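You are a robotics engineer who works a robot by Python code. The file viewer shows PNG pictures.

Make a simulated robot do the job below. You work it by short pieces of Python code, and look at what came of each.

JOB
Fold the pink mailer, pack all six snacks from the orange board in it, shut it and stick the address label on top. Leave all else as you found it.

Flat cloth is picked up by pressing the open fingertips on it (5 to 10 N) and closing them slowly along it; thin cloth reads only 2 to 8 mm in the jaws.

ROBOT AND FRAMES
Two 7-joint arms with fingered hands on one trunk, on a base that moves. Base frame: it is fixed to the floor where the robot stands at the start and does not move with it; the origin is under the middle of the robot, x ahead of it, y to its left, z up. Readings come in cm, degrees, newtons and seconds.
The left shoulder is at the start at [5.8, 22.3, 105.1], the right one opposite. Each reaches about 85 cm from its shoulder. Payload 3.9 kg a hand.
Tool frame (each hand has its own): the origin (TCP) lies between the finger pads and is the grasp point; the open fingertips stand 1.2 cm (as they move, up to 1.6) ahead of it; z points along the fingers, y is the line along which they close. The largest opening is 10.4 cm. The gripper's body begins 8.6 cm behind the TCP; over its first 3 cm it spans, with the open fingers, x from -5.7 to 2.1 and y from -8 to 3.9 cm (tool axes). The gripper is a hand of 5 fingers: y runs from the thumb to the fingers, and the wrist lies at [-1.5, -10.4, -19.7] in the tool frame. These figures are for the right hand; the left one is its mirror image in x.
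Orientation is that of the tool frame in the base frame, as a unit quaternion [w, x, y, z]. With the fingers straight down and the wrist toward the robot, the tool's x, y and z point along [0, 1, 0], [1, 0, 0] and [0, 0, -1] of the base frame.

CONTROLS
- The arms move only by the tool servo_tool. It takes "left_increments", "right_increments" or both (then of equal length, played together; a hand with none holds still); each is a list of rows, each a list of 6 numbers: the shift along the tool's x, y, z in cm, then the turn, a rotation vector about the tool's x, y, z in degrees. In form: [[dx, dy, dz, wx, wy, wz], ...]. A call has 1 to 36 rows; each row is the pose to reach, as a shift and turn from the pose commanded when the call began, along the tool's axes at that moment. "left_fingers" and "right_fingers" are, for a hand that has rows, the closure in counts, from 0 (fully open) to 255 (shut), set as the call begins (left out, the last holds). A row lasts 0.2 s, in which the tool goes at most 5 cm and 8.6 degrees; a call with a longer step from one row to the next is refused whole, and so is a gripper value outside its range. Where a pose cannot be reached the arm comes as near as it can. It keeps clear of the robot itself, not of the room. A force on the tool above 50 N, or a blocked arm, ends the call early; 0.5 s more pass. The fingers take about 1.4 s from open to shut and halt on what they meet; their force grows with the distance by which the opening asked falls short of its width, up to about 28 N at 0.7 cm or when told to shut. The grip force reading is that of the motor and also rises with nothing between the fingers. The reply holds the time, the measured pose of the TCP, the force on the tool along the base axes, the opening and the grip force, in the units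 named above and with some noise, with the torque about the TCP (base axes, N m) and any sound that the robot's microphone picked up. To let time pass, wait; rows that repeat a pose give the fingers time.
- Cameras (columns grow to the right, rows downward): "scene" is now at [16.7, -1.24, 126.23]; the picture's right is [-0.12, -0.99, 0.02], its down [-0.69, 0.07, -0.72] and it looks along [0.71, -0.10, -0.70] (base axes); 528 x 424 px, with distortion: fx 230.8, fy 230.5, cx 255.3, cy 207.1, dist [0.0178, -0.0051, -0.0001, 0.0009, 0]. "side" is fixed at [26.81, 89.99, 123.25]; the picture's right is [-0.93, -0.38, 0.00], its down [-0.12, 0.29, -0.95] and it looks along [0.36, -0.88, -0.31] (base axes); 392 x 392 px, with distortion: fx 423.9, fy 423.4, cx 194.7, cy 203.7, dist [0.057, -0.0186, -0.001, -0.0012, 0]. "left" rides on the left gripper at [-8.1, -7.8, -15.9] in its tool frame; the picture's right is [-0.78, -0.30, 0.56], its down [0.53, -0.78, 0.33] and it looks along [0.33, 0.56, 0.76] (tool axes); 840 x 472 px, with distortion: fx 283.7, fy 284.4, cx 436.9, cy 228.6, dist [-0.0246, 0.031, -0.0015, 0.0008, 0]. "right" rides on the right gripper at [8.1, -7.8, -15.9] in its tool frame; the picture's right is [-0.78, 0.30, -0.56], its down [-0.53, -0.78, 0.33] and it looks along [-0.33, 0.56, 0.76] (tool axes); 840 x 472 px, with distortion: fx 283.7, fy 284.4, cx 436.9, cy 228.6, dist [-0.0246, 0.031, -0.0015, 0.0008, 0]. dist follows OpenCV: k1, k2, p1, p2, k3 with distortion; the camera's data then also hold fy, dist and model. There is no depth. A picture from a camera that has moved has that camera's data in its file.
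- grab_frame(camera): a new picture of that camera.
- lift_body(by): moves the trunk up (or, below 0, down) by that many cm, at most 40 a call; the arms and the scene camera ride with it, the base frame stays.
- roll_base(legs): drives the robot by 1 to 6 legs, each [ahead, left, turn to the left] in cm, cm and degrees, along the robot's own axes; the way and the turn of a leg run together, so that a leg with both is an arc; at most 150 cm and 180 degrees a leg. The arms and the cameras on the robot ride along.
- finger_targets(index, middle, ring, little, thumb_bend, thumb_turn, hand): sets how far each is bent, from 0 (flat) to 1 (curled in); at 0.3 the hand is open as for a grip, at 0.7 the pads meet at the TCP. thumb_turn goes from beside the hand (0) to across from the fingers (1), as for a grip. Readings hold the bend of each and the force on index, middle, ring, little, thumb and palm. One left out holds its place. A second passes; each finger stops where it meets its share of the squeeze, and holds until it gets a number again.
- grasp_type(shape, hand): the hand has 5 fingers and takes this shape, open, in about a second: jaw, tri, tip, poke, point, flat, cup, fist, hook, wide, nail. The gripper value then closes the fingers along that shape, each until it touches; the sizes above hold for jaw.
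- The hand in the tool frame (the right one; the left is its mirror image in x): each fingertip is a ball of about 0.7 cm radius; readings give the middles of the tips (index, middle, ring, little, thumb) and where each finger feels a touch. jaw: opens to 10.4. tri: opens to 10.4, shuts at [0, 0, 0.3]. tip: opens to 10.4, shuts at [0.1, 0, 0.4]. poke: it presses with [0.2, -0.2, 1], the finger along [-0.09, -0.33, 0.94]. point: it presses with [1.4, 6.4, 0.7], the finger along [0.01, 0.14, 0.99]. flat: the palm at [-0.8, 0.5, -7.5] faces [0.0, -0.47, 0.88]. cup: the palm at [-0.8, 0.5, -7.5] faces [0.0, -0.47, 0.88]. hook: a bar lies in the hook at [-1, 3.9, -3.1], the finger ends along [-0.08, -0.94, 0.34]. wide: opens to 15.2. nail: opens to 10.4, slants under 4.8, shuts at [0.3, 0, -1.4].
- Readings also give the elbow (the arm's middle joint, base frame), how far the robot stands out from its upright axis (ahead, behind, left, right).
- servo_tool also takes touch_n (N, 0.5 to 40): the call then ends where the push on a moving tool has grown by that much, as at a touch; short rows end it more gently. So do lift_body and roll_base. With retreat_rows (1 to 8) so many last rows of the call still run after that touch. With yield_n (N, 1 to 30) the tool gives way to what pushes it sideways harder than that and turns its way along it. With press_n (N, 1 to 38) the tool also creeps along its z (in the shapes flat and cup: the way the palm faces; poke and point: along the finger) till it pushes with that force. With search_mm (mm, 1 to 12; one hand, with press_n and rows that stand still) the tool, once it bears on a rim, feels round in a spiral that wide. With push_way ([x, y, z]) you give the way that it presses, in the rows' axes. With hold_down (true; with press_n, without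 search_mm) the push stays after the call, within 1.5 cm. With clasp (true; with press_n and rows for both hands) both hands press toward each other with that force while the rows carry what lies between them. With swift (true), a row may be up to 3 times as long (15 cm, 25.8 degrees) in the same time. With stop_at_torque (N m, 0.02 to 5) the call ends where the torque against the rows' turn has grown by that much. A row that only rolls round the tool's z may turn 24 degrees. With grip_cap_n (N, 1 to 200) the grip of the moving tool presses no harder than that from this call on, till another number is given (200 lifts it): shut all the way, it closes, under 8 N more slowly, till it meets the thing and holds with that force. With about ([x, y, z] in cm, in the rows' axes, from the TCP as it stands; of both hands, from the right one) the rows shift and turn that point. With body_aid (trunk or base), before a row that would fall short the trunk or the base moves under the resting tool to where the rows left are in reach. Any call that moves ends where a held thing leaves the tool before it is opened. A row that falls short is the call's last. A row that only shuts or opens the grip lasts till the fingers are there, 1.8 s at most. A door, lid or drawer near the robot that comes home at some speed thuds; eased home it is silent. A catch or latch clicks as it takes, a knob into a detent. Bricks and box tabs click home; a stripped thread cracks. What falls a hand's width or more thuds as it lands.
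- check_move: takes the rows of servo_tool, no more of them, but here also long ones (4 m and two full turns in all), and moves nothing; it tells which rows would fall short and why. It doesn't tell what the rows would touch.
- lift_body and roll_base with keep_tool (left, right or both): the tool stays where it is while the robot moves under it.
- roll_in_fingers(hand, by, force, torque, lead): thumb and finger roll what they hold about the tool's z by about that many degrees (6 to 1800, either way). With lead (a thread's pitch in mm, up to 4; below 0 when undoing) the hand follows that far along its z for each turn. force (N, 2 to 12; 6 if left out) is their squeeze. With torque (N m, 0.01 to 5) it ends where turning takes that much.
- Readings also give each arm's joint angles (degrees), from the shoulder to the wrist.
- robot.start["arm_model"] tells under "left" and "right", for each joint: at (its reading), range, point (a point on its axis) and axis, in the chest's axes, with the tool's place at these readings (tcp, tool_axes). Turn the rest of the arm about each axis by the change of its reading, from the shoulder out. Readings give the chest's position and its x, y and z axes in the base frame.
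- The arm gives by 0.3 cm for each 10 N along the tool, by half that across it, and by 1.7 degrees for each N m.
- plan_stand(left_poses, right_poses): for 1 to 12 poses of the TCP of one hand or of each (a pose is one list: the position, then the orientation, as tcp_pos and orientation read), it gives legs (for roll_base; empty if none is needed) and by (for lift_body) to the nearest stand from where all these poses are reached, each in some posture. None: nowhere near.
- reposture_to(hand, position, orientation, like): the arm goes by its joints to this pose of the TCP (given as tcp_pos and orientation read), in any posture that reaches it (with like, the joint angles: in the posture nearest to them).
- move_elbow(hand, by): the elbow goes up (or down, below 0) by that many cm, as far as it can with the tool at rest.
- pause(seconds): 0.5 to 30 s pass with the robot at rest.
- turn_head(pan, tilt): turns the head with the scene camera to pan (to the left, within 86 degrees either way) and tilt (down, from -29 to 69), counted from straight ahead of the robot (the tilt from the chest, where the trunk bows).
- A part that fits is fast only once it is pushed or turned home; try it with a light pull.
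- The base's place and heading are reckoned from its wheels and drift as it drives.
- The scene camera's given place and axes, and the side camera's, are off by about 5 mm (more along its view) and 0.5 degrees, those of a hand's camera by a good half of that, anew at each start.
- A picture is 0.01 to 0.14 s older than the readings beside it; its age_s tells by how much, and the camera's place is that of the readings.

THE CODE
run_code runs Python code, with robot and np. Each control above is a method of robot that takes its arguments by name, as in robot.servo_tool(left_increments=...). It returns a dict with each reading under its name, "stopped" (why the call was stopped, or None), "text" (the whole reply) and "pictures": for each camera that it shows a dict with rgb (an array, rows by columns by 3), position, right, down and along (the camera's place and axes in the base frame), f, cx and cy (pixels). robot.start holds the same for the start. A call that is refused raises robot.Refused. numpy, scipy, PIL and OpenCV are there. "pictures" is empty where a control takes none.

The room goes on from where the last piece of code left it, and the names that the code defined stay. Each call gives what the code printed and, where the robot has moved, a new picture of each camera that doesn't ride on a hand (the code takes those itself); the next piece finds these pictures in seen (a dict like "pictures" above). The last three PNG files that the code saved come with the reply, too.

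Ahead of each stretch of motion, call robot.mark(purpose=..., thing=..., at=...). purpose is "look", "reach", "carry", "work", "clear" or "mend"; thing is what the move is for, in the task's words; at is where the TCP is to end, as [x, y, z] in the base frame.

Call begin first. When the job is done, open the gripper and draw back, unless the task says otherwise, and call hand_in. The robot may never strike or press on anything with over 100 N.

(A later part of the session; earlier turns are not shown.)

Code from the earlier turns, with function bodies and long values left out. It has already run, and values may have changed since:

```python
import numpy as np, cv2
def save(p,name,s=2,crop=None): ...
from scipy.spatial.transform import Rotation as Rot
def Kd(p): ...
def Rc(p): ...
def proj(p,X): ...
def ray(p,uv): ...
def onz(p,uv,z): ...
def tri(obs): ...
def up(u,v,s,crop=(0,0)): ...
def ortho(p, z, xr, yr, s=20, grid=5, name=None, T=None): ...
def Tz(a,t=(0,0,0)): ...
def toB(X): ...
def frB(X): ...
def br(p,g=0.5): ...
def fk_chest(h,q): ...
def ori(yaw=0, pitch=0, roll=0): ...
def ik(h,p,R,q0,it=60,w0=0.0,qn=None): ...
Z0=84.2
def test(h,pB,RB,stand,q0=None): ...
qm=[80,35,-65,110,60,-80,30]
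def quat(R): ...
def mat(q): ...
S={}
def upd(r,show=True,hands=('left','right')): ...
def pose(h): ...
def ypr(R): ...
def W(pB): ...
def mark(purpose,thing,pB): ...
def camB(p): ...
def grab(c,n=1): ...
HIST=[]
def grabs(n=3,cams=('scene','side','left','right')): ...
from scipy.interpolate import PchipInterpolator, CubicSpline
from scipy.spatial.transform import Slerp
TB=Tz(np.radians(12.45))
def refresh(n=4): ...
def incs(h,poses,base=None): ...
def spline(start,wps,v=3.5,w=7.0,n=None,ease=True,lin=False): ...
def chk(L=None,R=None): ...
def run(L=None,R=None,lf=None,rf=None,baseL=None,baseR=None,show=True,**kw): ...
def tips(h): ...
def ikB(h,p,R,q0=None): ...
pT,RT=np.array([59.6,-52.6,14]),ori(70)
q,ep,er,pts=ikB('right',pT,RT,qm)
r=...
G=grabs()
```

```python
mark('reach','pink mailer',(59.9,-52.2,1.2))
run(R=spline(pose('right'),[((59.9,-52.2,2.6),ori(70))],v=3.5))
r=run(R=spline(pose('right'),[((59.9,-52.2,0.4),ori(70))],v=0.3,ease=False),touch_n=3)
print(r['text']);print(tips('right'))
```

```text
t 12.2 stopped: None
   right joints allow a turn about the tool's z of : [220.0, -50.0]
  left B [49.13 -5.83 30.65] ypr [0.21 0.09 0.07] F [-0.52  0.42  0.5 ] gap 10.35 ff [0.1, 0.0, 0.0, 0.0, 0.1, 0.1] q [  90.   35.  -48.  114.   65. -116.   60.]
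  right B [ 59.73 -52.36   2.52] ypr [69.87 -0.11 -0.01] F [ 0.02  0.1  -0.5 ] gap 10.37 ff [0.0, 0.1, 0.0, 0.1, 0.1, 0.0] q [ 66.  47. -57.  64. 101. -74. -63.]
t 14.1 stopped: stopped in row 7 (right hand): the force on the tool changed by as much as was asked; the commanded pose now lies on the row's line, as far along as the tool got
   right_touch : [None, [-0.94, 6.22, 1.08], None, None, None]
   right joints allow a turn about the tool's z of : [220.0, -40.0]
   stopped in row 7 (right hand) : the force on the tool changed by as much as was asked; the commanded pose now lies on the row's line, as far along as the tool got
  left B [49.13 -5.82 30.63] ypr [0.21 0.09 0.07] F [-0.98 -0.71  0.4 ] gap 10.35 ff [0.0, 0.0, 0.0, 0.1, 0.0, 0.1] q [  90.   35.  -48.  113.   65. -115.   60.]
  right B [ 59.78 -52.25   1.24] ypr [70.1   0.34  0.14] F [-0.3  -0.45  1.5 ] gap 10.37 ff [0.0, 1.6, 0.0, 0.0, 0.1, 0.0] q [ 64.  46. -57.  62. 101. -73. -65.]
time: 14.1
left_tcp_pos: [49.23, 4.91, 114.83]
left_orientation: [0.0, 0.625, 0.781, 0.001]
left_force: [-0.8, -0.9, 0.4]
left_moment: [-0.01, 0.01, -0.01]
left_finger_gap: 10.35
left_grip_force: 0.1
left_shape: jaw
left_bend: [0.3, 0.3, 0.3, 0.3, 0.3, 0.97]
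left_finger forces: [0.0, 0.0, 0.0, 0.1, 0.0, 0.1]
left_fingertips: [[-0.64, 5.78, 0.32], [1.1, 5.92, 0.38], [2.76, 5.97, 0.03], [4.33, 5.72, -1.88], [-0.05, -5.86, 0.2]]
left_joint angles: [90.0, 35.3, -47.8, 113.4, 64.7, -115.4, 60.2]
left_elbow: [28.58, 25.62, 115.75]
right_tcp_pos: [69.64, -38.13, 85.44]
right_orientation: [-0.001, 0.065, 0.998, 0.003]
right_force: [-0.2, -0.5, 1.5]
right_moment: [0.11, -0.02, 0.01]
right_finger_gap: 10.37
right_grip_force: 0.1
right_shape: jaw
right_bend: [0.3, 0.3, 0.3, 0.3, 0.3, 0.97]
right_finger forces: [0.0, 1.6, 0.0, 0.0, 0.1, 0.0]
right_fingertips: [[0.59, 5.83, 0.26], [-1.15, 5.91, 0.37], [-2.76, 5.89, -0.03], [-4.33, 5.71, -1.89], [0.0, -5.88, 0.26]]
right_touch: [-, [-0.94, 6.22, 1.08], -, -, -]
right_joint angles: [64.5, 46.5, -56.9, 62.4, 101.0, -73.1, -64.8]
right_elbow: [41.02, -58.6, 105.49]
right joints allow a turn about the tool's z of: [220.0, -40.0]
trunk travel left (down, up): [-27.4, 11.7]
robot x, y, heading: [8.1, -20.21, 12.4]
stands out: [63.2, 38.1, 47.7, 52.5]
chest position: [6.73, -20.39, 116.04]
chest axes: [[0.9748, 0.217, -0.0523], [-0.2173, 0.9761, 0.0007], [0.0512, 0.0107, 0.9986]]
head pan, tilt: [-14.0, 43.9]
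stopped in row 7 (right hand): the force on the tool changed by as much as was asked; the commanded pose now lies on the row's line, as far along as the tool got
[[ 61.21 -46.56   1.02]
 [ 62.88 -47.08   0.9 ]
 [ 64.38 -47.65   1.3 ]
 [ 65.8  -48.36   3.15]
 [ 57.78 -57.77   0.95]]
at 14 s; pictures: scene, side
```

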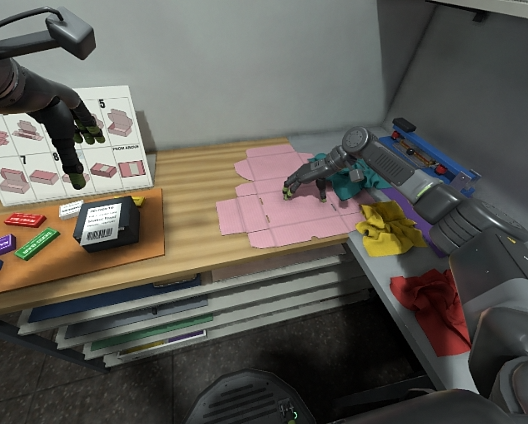

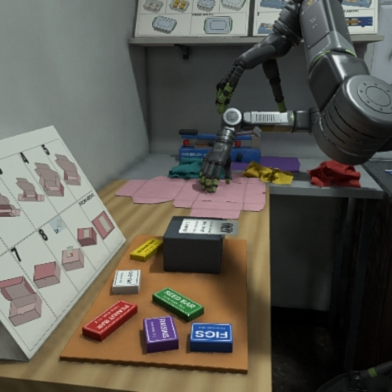

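```python
def rel(h,d,n,rot=None):
    p,R=pose(h);return [(p+np.array(d)*(i+1)/n,R) for i in range(n)]
def upd(r,show=True,hands=('left','right')):
    S.update({k:v for k,v in r.items() if k not in('pictures',)})
    if show:
        print('t',r.get('time'),'stopped:',r.get('stopped'))
        known=set(robot.start.keys())
        for k in r:
            if k not in known and k!='pictures' and 'allow a turn' not in k and not k.startswith('stopped'): print('  ',k,':',r[k])
        for h in hands:
            if h+'_tcp_pos' in r:
                p,R=pose(h)
                print(' ',h,'B',p,'ypr',ypr(R),'F',TB[:3,:3].T@np.array(r[h+'_force']),'gap',r[h+'_finger_gap'],'ff',r.get(h+'_finger forces'),'q',np.round(r[h+'_joint angles']))
    return r
mark('carry','pink mailer',(53.5,-38.5,1.1))
p,R=pose('right')
r=run(R=[(p,R)]*2+rel('right',(-0.8,5,0),5),press_n=8,hold_down=True)
print(r['text'][-700:])
G=grabs(2,('scene','right'))
ortho(G['scene'],0.15,(30,100),(-85,-5),15,name='o1.png')
ortho(G['right'],0.15,(35,95),(-80,-15),16,name='o2.png');
```

```text
t 16.0 stopped: None
   right_still pressing with : 8
   right_touch : [None, [-0.84, 6.25, 1.05], None, None, [0.03, -6.06, 0.89]]
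  left B [49.11 -5.81 30.65] ypr [0.21 0.09 0.07] F [ 0.6   0.38 -0.7 ] gap 10.35 ff [0.0, 0.0, 0.0, 0.0, 0.1, 0.1] q [  90.   35.  -48.  113.   65. -115.   60.]
  right B [ 59.19 -47.29   1.13] ypr [69.87  1.04 -0.16] F [ 0.35 -3.05  7.3 ] gap 10.41 ff [0.0, 6.8, 0.1, 0.1, 0.3, 0.0] q [ 63.  46. -57.  70.  98. -69. -57.]
3, 0.97]
right_finger forces: [0.0, 6.8, 0.1, 0.1, 0.3, 0.0]
right_fingertips: [[0.59, 5.83, 0.26], [-1.2, 5.97, 0.42], [-2.76, 5.89, -0.03], [-4.33, 5.71, -1.89], [-0.05, -5.95, 0.14]]
right_touch: [-, [-0.84, 6.25, 1.05], -, -, [0.03, -6.06, 0.89]]
right_joint angles: [62.7, 45.5, -57.2, 70.4, 98.0, -69.0, -56.7]
right_elbow: [41.08, -57.98, 104.6]
right joints allow a turn about the tool's z of: [230.0, -60.0]
trunk travel left (down, up): [-27.4, 11.7]
robot x, y, heading: [8.1, -20.21, 12.5]
stands out: [62.6, 38.1, 47.6, 52.1]
chest position: [6.53, -20.35, 115.98]
chest axes: [[0.9748, 0.2171, -0.0516], [-0.2173, 0.9761, 0.0007], [0.0506, 0.0106, 0.9987]]
head pan, tilt: [-14.0, 43.9]
at 16 s; pictures: scene, side, o1.png, o2.png
```

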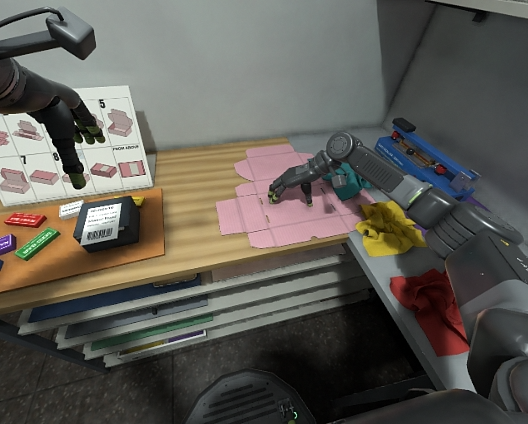

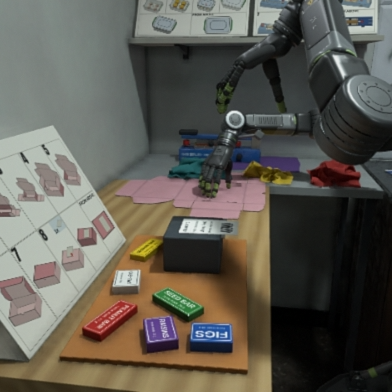

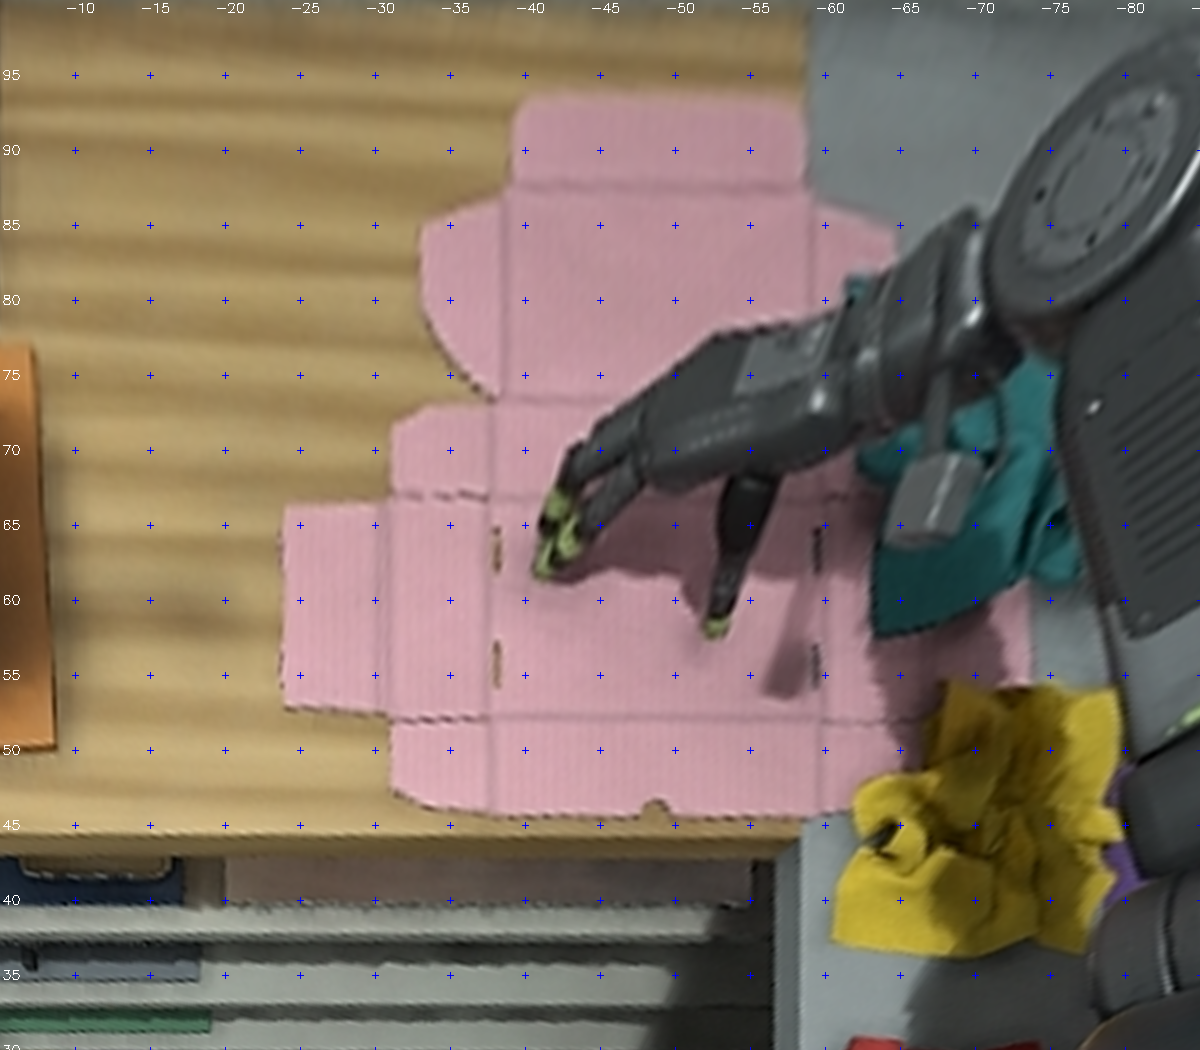

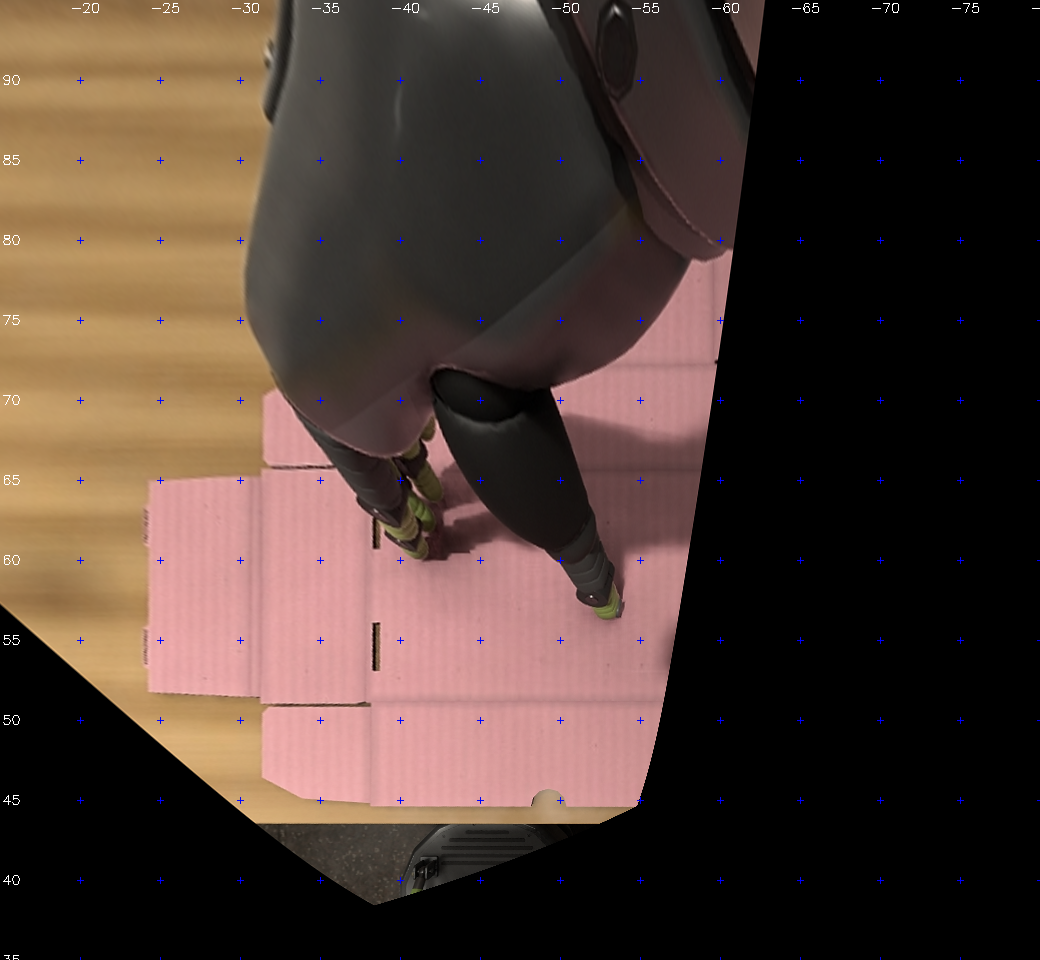

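```python
G=grabs(4,('scene','right','side','left'))
save(G['right'],'a.png',8,(360,150,540,290))
save(br(G['right'],0.7),'b.png',10,(360,320,480,410))
save(br(G['left'],0.6),'c.png',6,(330,150,530,410))
```

```text
at 16 s; pictures: a.png, b.png, c.png
```

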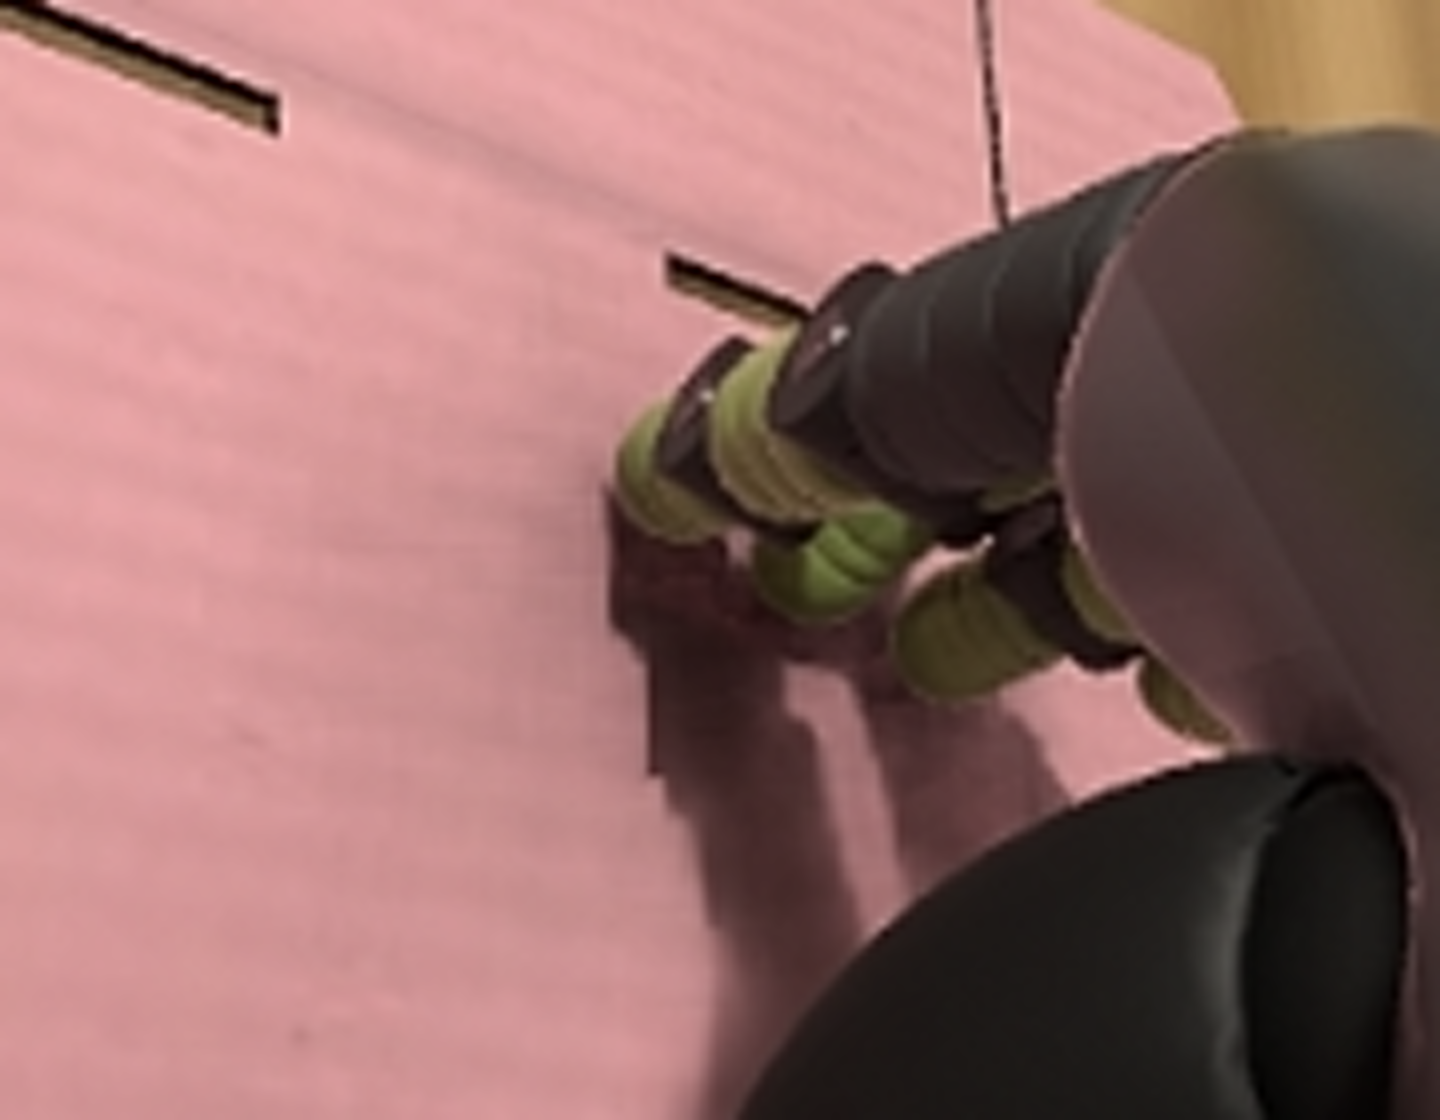

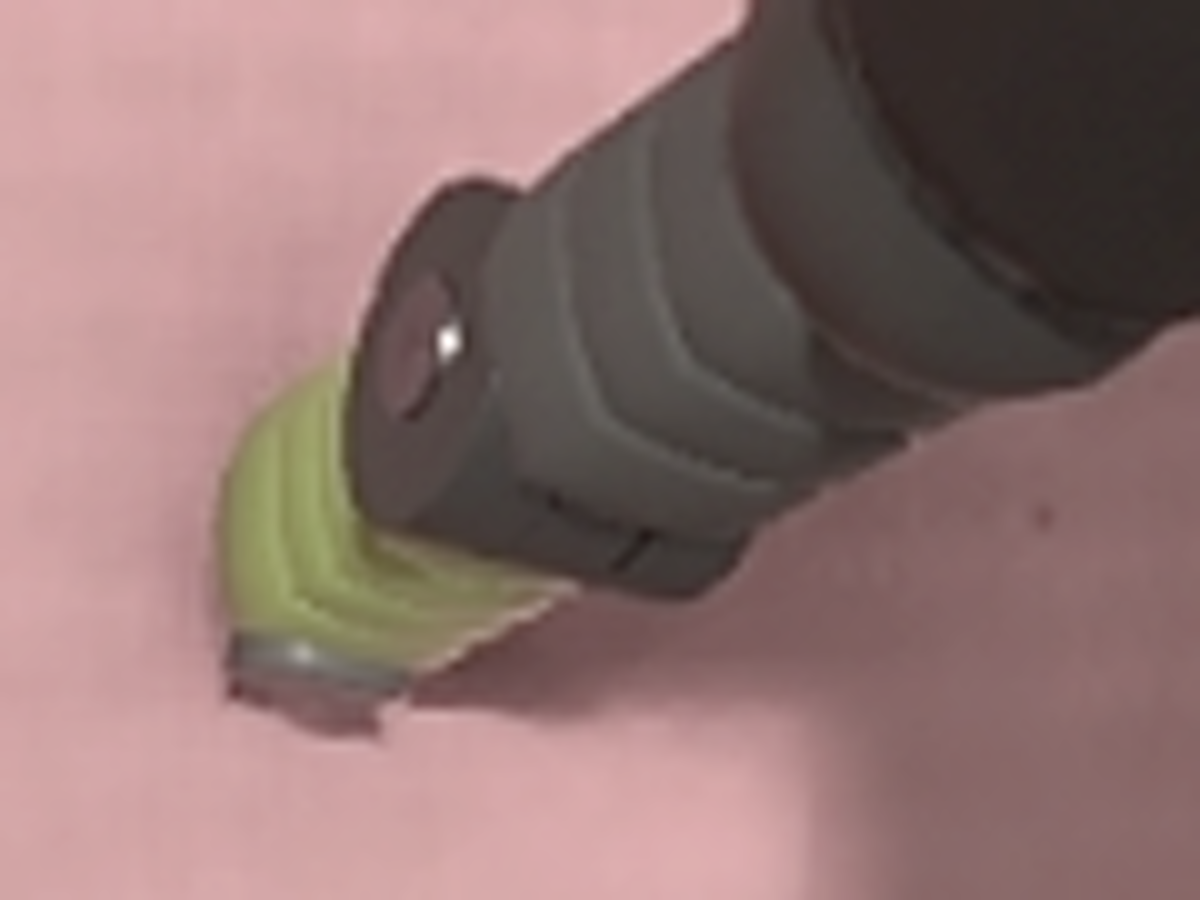

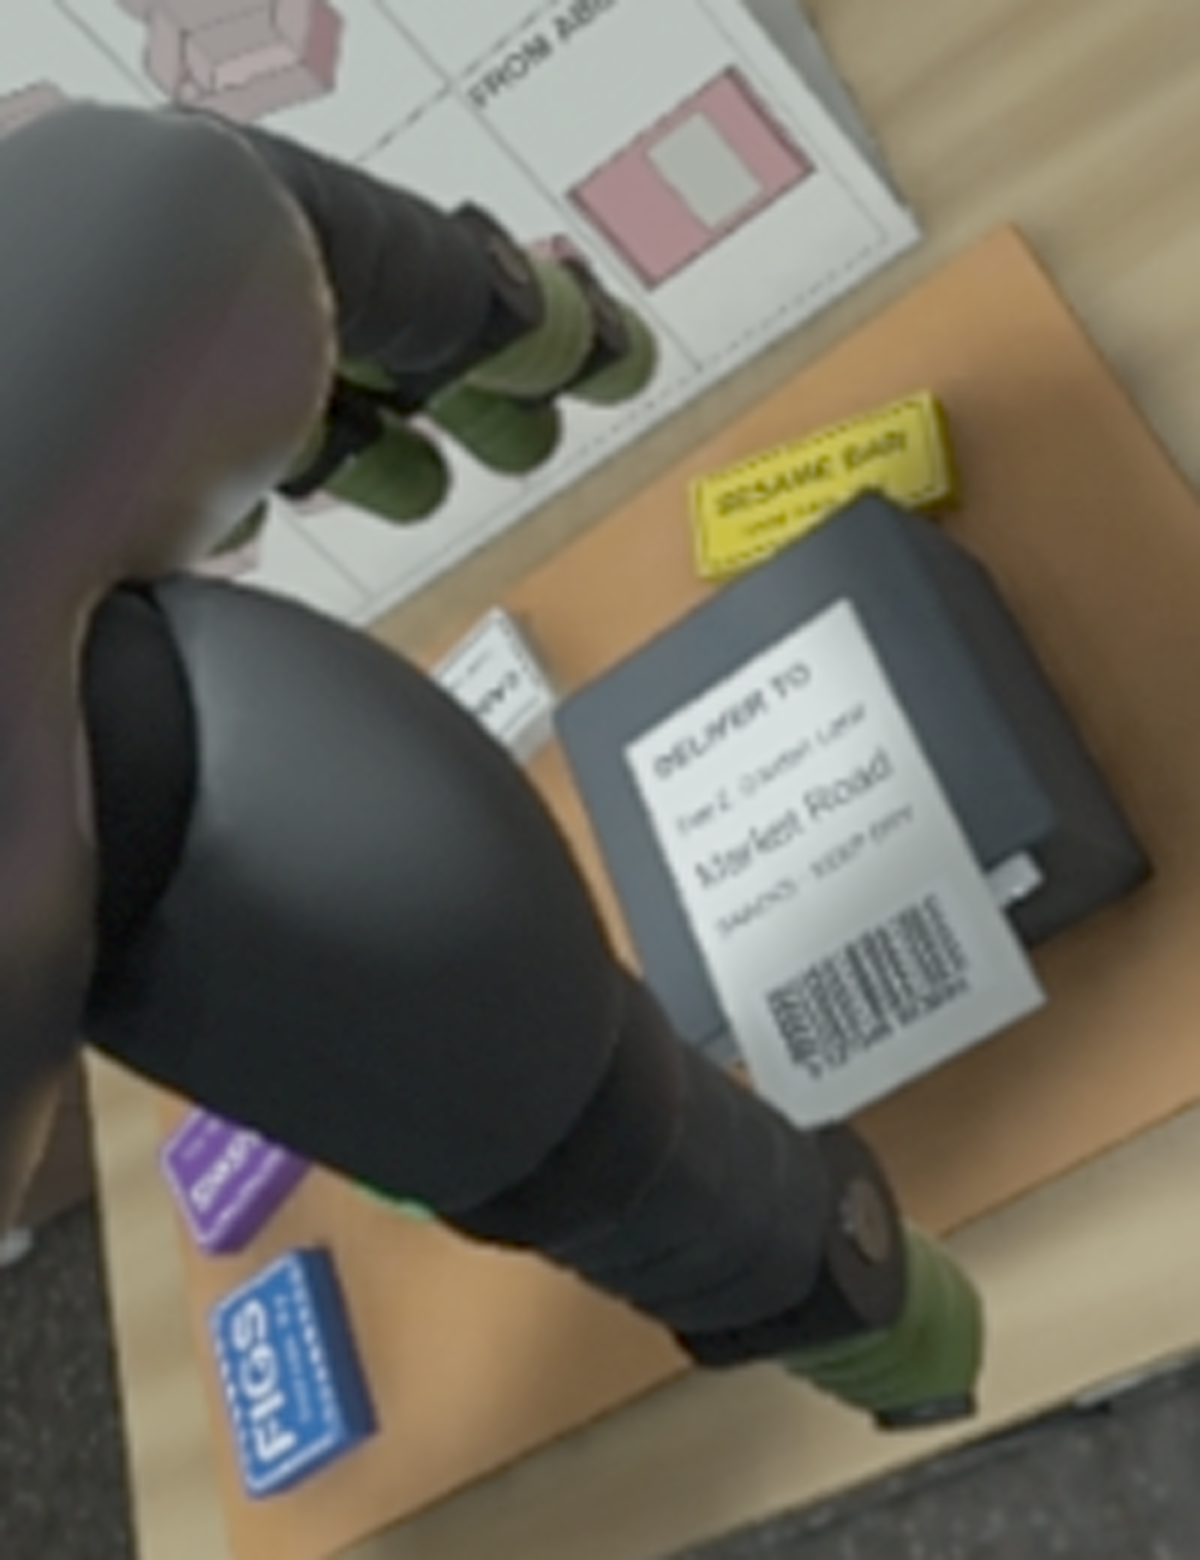

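```python
mark('mend','pink mailer',(59.7,-51.1,-0.3))
run(R=spline(pose('right'),[((59.3,-48,2.0),ori(70)),((59.7,-51.1,2.2),ori(70))],v=2.5),show=False)
r=robot.grasp_type(shape='wide',hand='right');upd(r);print(r['right_fingertips'],r['right_bend']);print(tips('right'))
```

```text
t 18.3 stopped: None
  left B [49.12 -5.82 30.65] ypr [0.21 0.09 0.07] F [ 0.21 -0.46  0.4 ] gap 10.35 ff [0.0, 0.0, 0.1, 0.0, 0.1, 0.1] q [  90.   35.  -48.  114.   65. -116.   60.]
  right B [ 59.63 -50.97   1.75] ypr [70.33 -0.81  0.06] F [ 0.25 -0.26 -0.7 ] gap 14.8 ff [0.0, 0.0, 0.0, 0.1, 0.0, 0.0] q [ 64.  46. -56.  65.  99. -74. -61.]
[[0.6, 8.31, -1.26], [-1.1, 8.12, -1.19], [-2.83, 7.9, -1.34], [-4.44, 7.28, -3.21], [0.01, -8.26, -1.41]] [0.14, 0.17, 0.16, 0.07, 0.0, 1.0]
[[ 61.87 -42.93   2.89]
 [ 63.41 -43.68   2.82]
 [ 64.96 -44.47   2.98]
 [ 66.28 -45.57   4.85]
 [ 56.85 -58.73   3.28]]
at 18 s; pictures: scene, side
```

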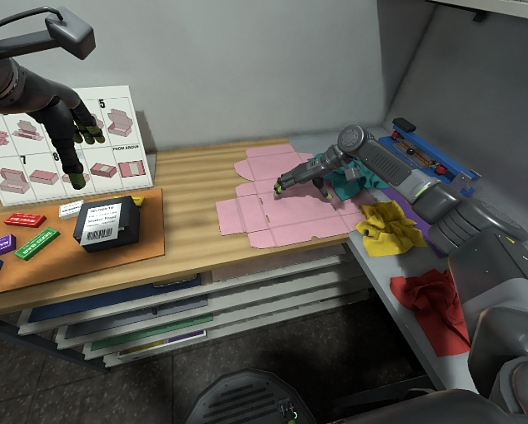

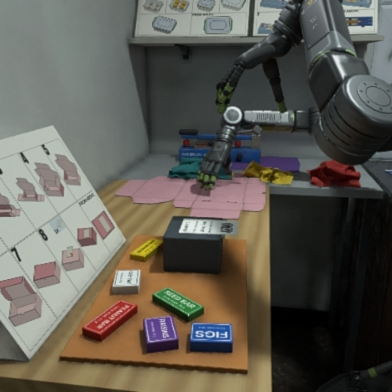

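```python
mark('reach','pink mailer',(59.7,-51.1,-0.4))
r=run(R=spline(pose('right'),[((59.7,-51.1,0.5),ori(70,1.0)),((59.7,-51.1,-1.2),ori(70,1.0))],v=0.4,ease=False),touch_n=3)
print(tips('right'))
mark('carry','pink mailer',(53.5,-37.5,-0.4))
p,R=pose('right')
r=run(R=[(p,R)]*2+rel('right',(-0.8,4,0),5),press_n=8,hold_down=True)
print(r['right_fingertips'])
G=grabs(2,('scene','right'))
ortho(G['scene'],0.15,(30,100),(-85,-5),15,name='o1.png')
ortho(G['right'],0.15,(35,95),(-80,-15),16,name='o2.png');
```

```text
t 20.5 stopped: stopped in row 8 (right hand): the force on the tool changed by as much as was asked; the commanded pose now lies on the row's line, as far along as the tool got
   right_touch : [None, None, None, None, [-0.09, -8.35, -0.72]]
  left B [49.16 -5.82 30.62] ypr [0.21 0.09 0.07] F [-0.14  0.75 -0.8 ] gap 10.35 ff [0.0, 0.0, 0.0, 0.1, 0.0, 0.0] q [  90.   35.  -48.  113.   65. -116.   60.]
  right B [ 59.77 -51.12  -0.59] ypr [69.75  0.81 -0.06] F [ 0.51 -0.93  1.3 ] gap 15.16 ff [0.0, 0.0, 0.1, 0.0, 0.8, 0.0] q [ 62.  46. -55.  63.  99. -71. -64.]
[[ 62.07 -43.09   0.92]
 [ 63.71 -43.75   0.84]
 [ 65.28 -44.26   1.22]
 [ 66.66 -45.69   3.02]
 [ 56.88 -59.03   0.81]]
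t 22.4 stopped: None
   right_still pressing with : 8
   right_touch : [None, [-1.0, 8.72, -0.54], None, None, [0.04, -8.42, -0.99]]
  left B [49.09 -5.81 30.66] ypr [0.21 0.18 0.14] F [-0.11  0.43  0.4 ] gap 10.35 ff [0.0, 0.0, 0.1, 0.0, 0.0, 0.0] q [  90.   35.  -48.  113.   65. -115.   60.]
  right B [ 59.05 -47.17  -0.61] ypr [69.87  1.14  0.08] F [ 1.35 -3.17  8.4 ] gap 15.17 ff [0.0, 3.9, 0.1, 0.0, 4.9, 0.1] q [ 60.  45. -56.  69.  97. -69. -58.]
[[0.61, 8.35, -1.39], [-1.15, 8.3, -1.31], [-2.8, 8.37, -1.69], [-4.5, 7.6, -3.58], [-0.03, -8.4, -1.52]]
at 23 s; pictures: scene, side, o1.png, o2.png
```

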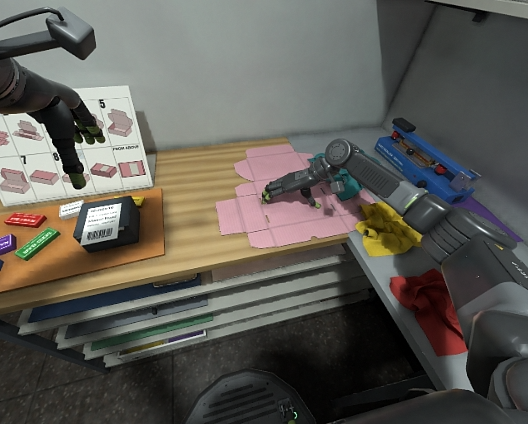

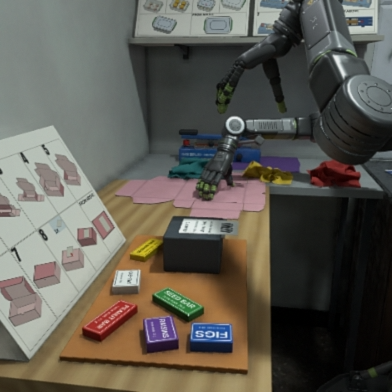

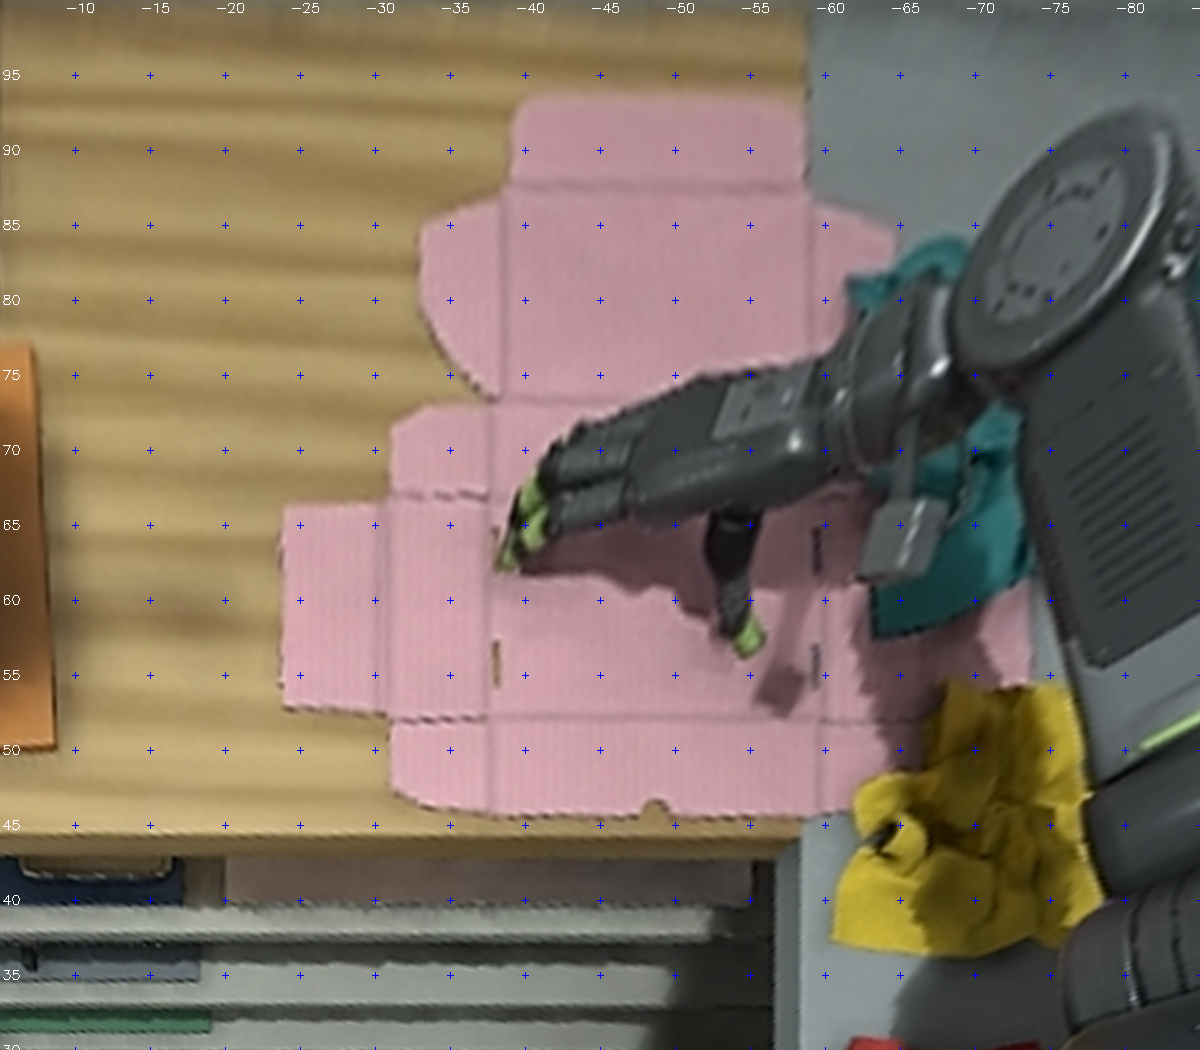

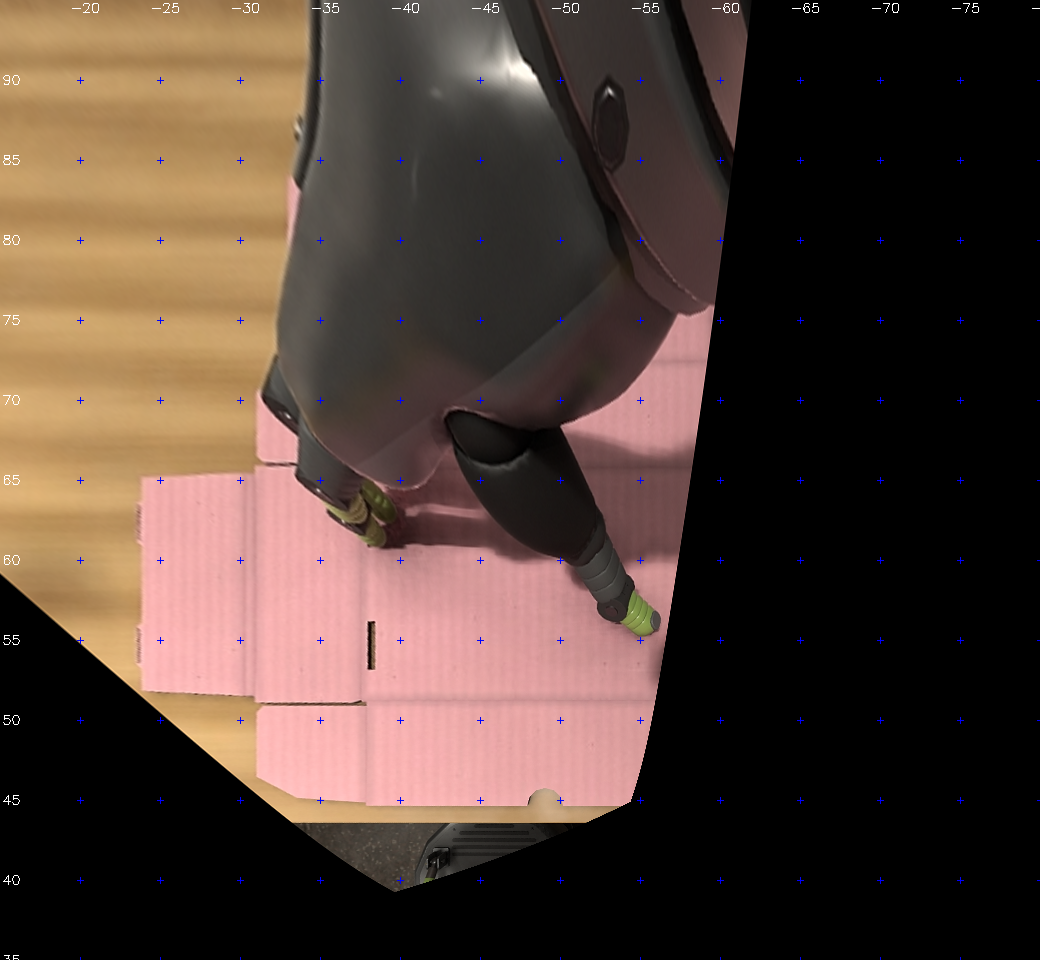

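```python
print(S['text'])
save(G['right'],'a.png',8,(340,100,540,290))
save(G['scene'],'b.png',10,(240,150,390,250))
```

```text
time: 22.4
left_tcp_pos: [49.19, 4.91, 114.86]
left_orientation: [0.0, 0.625, 0.781, 0.002]
left_force: [-0.2, 0.4, 0.4]
left_moment: [0.0, 0.02, 0.0]
left_finger_gap: 10.35
left_grip_force: 0.0
left_shape: jaw
left_bend: [0.3, 0.3, 0.3, 0.3, 0.3, 0.97]
left_finger forces: [0.0, 0.0, 0.1, 0.0, 0.0, 0.0]
left_fingertips: [[-0.64, 5.78, 0.32], [1.1, 5.92, 0.38], [2.76, 5.97, 0.03], [4.33, 5.72, -1.88], [-0.05, -5.86, 0.2]]
left_joint angles: [90.0, 35.3, -47.8, 113.3, 64.6, -115.4, 60.2]
left_elbow: [28.58, 25.62, 115.75]
right_tcp_pos: [67.83, -33.33, 83.59]
right_orientation: [0.0, 0.067, 0.998, 0.01]
right_force: [2.0, -2.8, 8.4]
right_still pressing with: 8
right_moment: [-0.13, -0.04, -0.03]
right_finger_gap: 15.17
right_grip_force: 0.1
right_shape: wide
right_bend: [0.14, 0.16, 0.13, 0.01, 0.0, 1.0]
right_finger forces: [0.0, 3.9, 0.1, 0.0, 4.9, 0.1]
right_fingertips: [[0.61, 8.35, -1.39], [-1.15, 8.3, -1.31], [-2.8, 8.37, -1.69], [-4.5, 7.6, -3.58], [-0.03, -8.4, -1.52]]
right_touch: [-, [-1.0, 8.72, -0.54], -, -, [0.04, -8.42, -0.99]]
right_joint angles: [60.2, 44.6, -55.6, 69.3, 96.9, -68.6, -58.2]
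right_elbow: [40.57, -57.67, 103.64]
right joints allow a turn about the tool's z of: [220.0, -60.0]
trunk travel left (down, up): [-27.4, 11.7]
robot x, y, heading: [8.1, -20.21, 12.4]
stands out: [63.2, 38.2, 47.7, 51.8]
chest position: [6.67, -20.43, 116.0]
chest axes: [[0.9748, 0.217, -0.0514], [-0.2172, 0.9761, 0.0006], [0.0503, 0.0106, 0.9987]]
head pan, tilt: [-14.0, 43.9]
at 23 s; pictures: a.png, b.png
```

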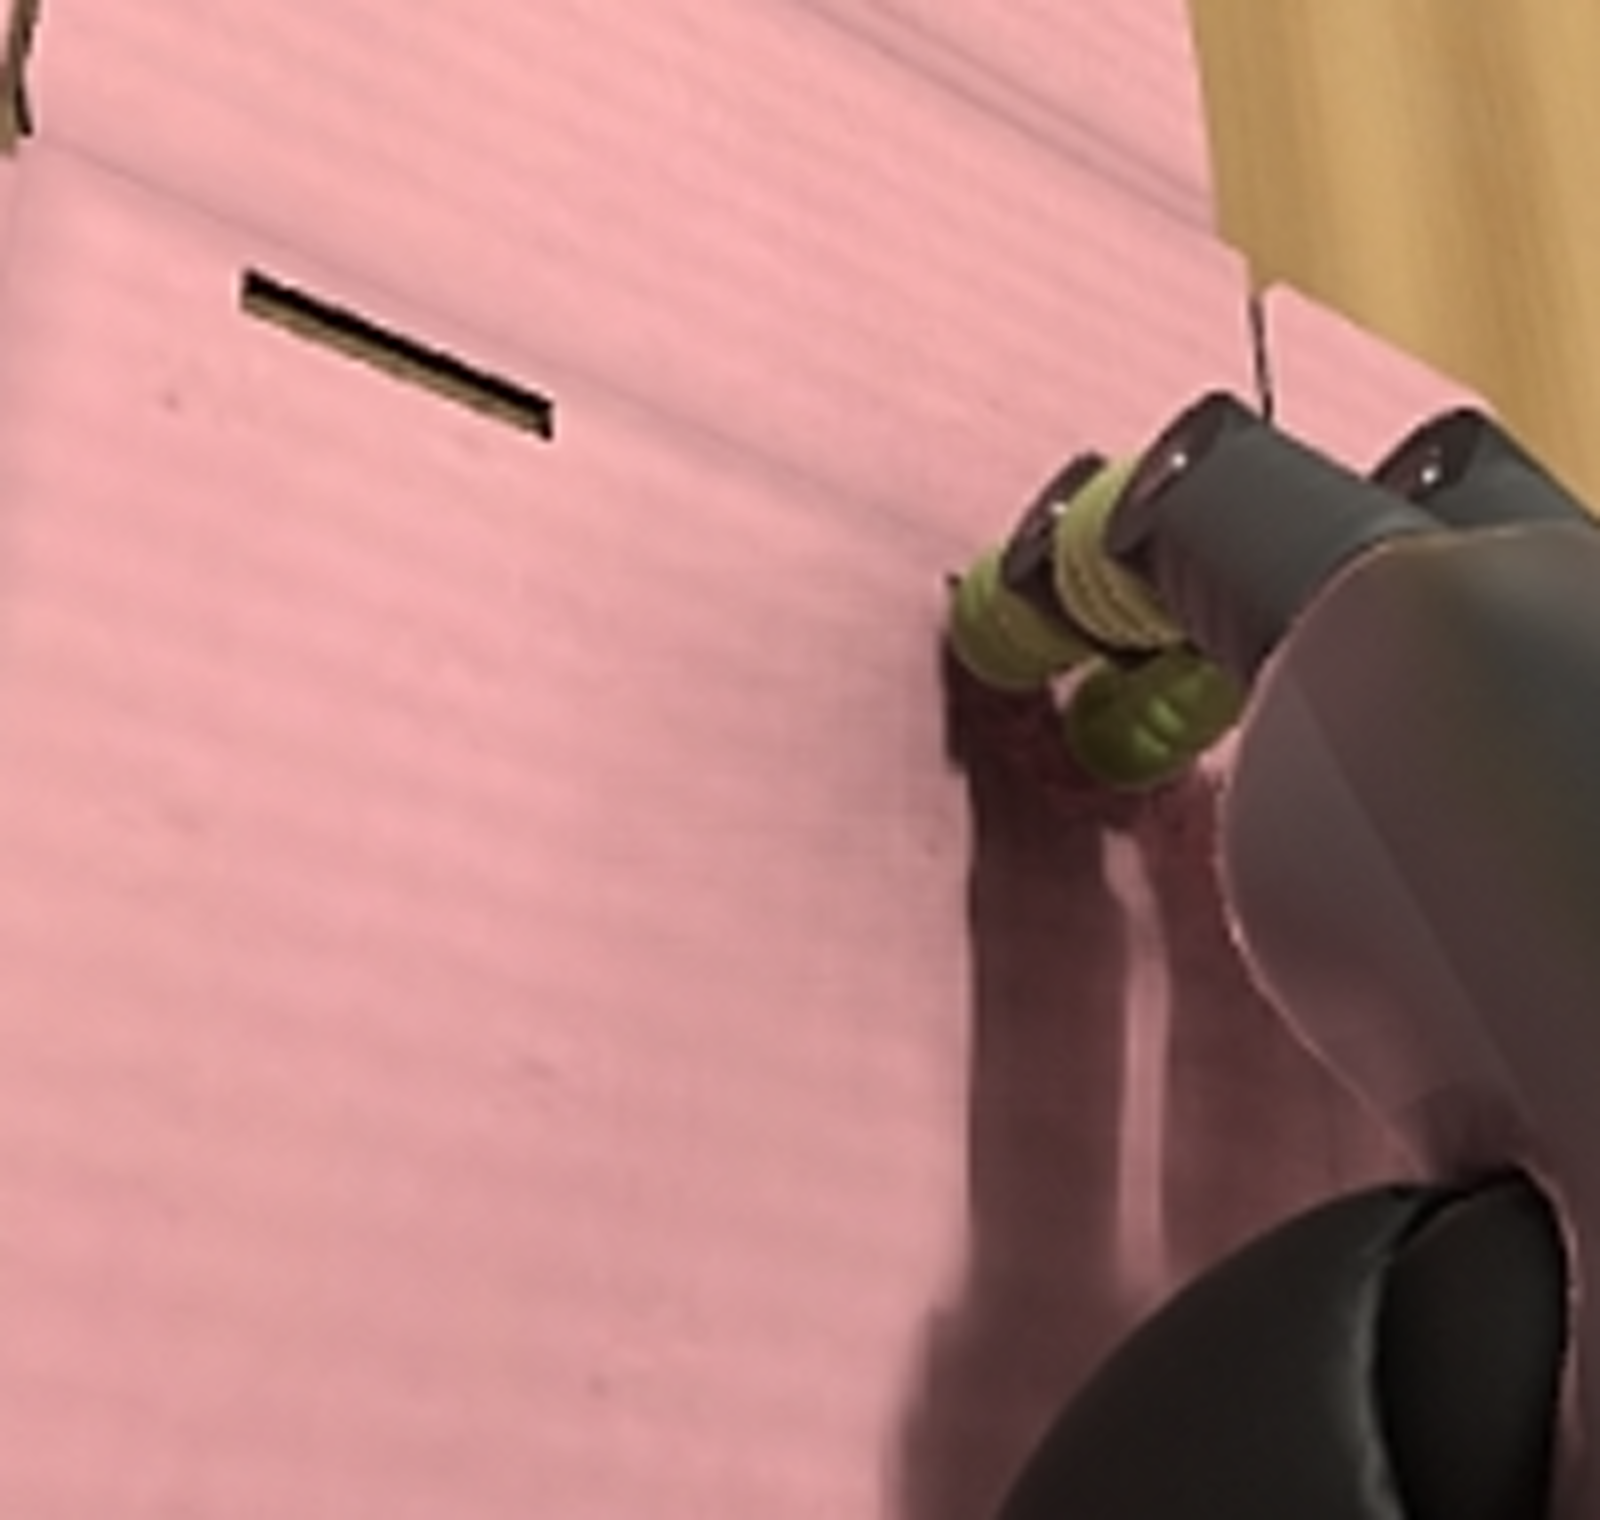

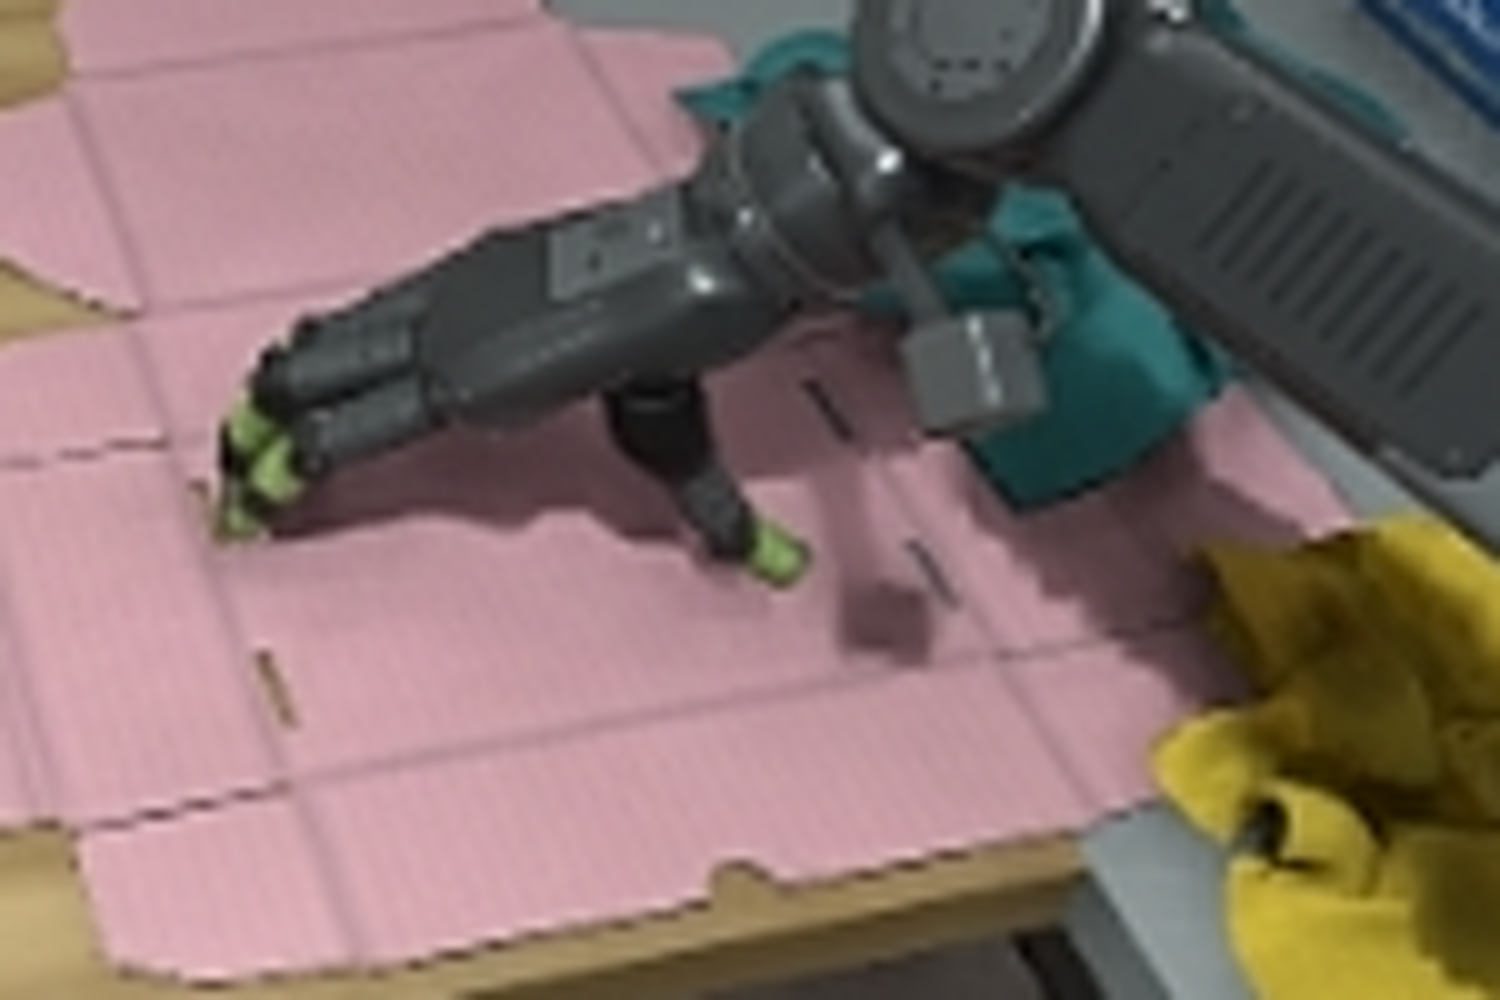

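```python
mark('carry','pink mailer',(58.6,-44.2,-0.4))
p,R=pose('right')
c=np.array([-1.0,8.72,-0.54])
R2=ori(70,-0.8)
p2=p+R@c-R2@c
rows=[(p2,R2)]+[(p2+np.array([-0.4,3.0,0])*(i+1)/8,R2) for i in range(8)]
r=run(R=rows,press_n=5,hold_down=True)
print(r['right_fingertips'],r['right_moment']);print(tips('right'))
G=grabs(2,('scene','right'))
ortho(G['scene'],0.15,(30,100),(-85,-5),15,name='o1.png')
ortho(G['right'],0.15,(35,95),(-80,-15),16,name='o2.png');
```

```text
t 24.9 stopped: None
   right_still pressing with : 5
   right_touch : [None, [-0.92, 8.61, -0.81], None, None, None]
  left B [49.11 -5.8  30.66] ypr [0.21 0.09 0.07] F [-0.24 -0.15  0.3 ] gap 10.35 ff [0.1, 0.0, 0.0, 0.0, 0.0, 0.1] q [  90.   35.  -48.  113.   65. -115.   60.]
  right B [ 58.41 -44.27  -0.73] ypr [69.87 -0.22 -0.13] F [ 0.4  -2.34  4.3 ] gap 15.15 ff [0.2, 5.3, 0.0, 0.1, 0.0, 0.0] q [ 60.  43. -57.  74.  93. -67. -52.]
[[0.56, 8.39, -1.48], [-1.15, 8.3, -1.31], [-2.8, 8.37, -1.69], [-4.46, 7.71, -3.64], [-0.01, -8.26, -1.47]] [0.39, -0.05, -0.17]
[[ 60.77 -36.2    0.72]
 [ 62.34 -36.87   0.55]
 [ 63.92 -37.37   0.93]
 [ 65.25 -38.55   2.89]
 [ 55.57 -52.03   0.77]]
at 25 s; pictures: scene, side, o1.png, o2.png
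```

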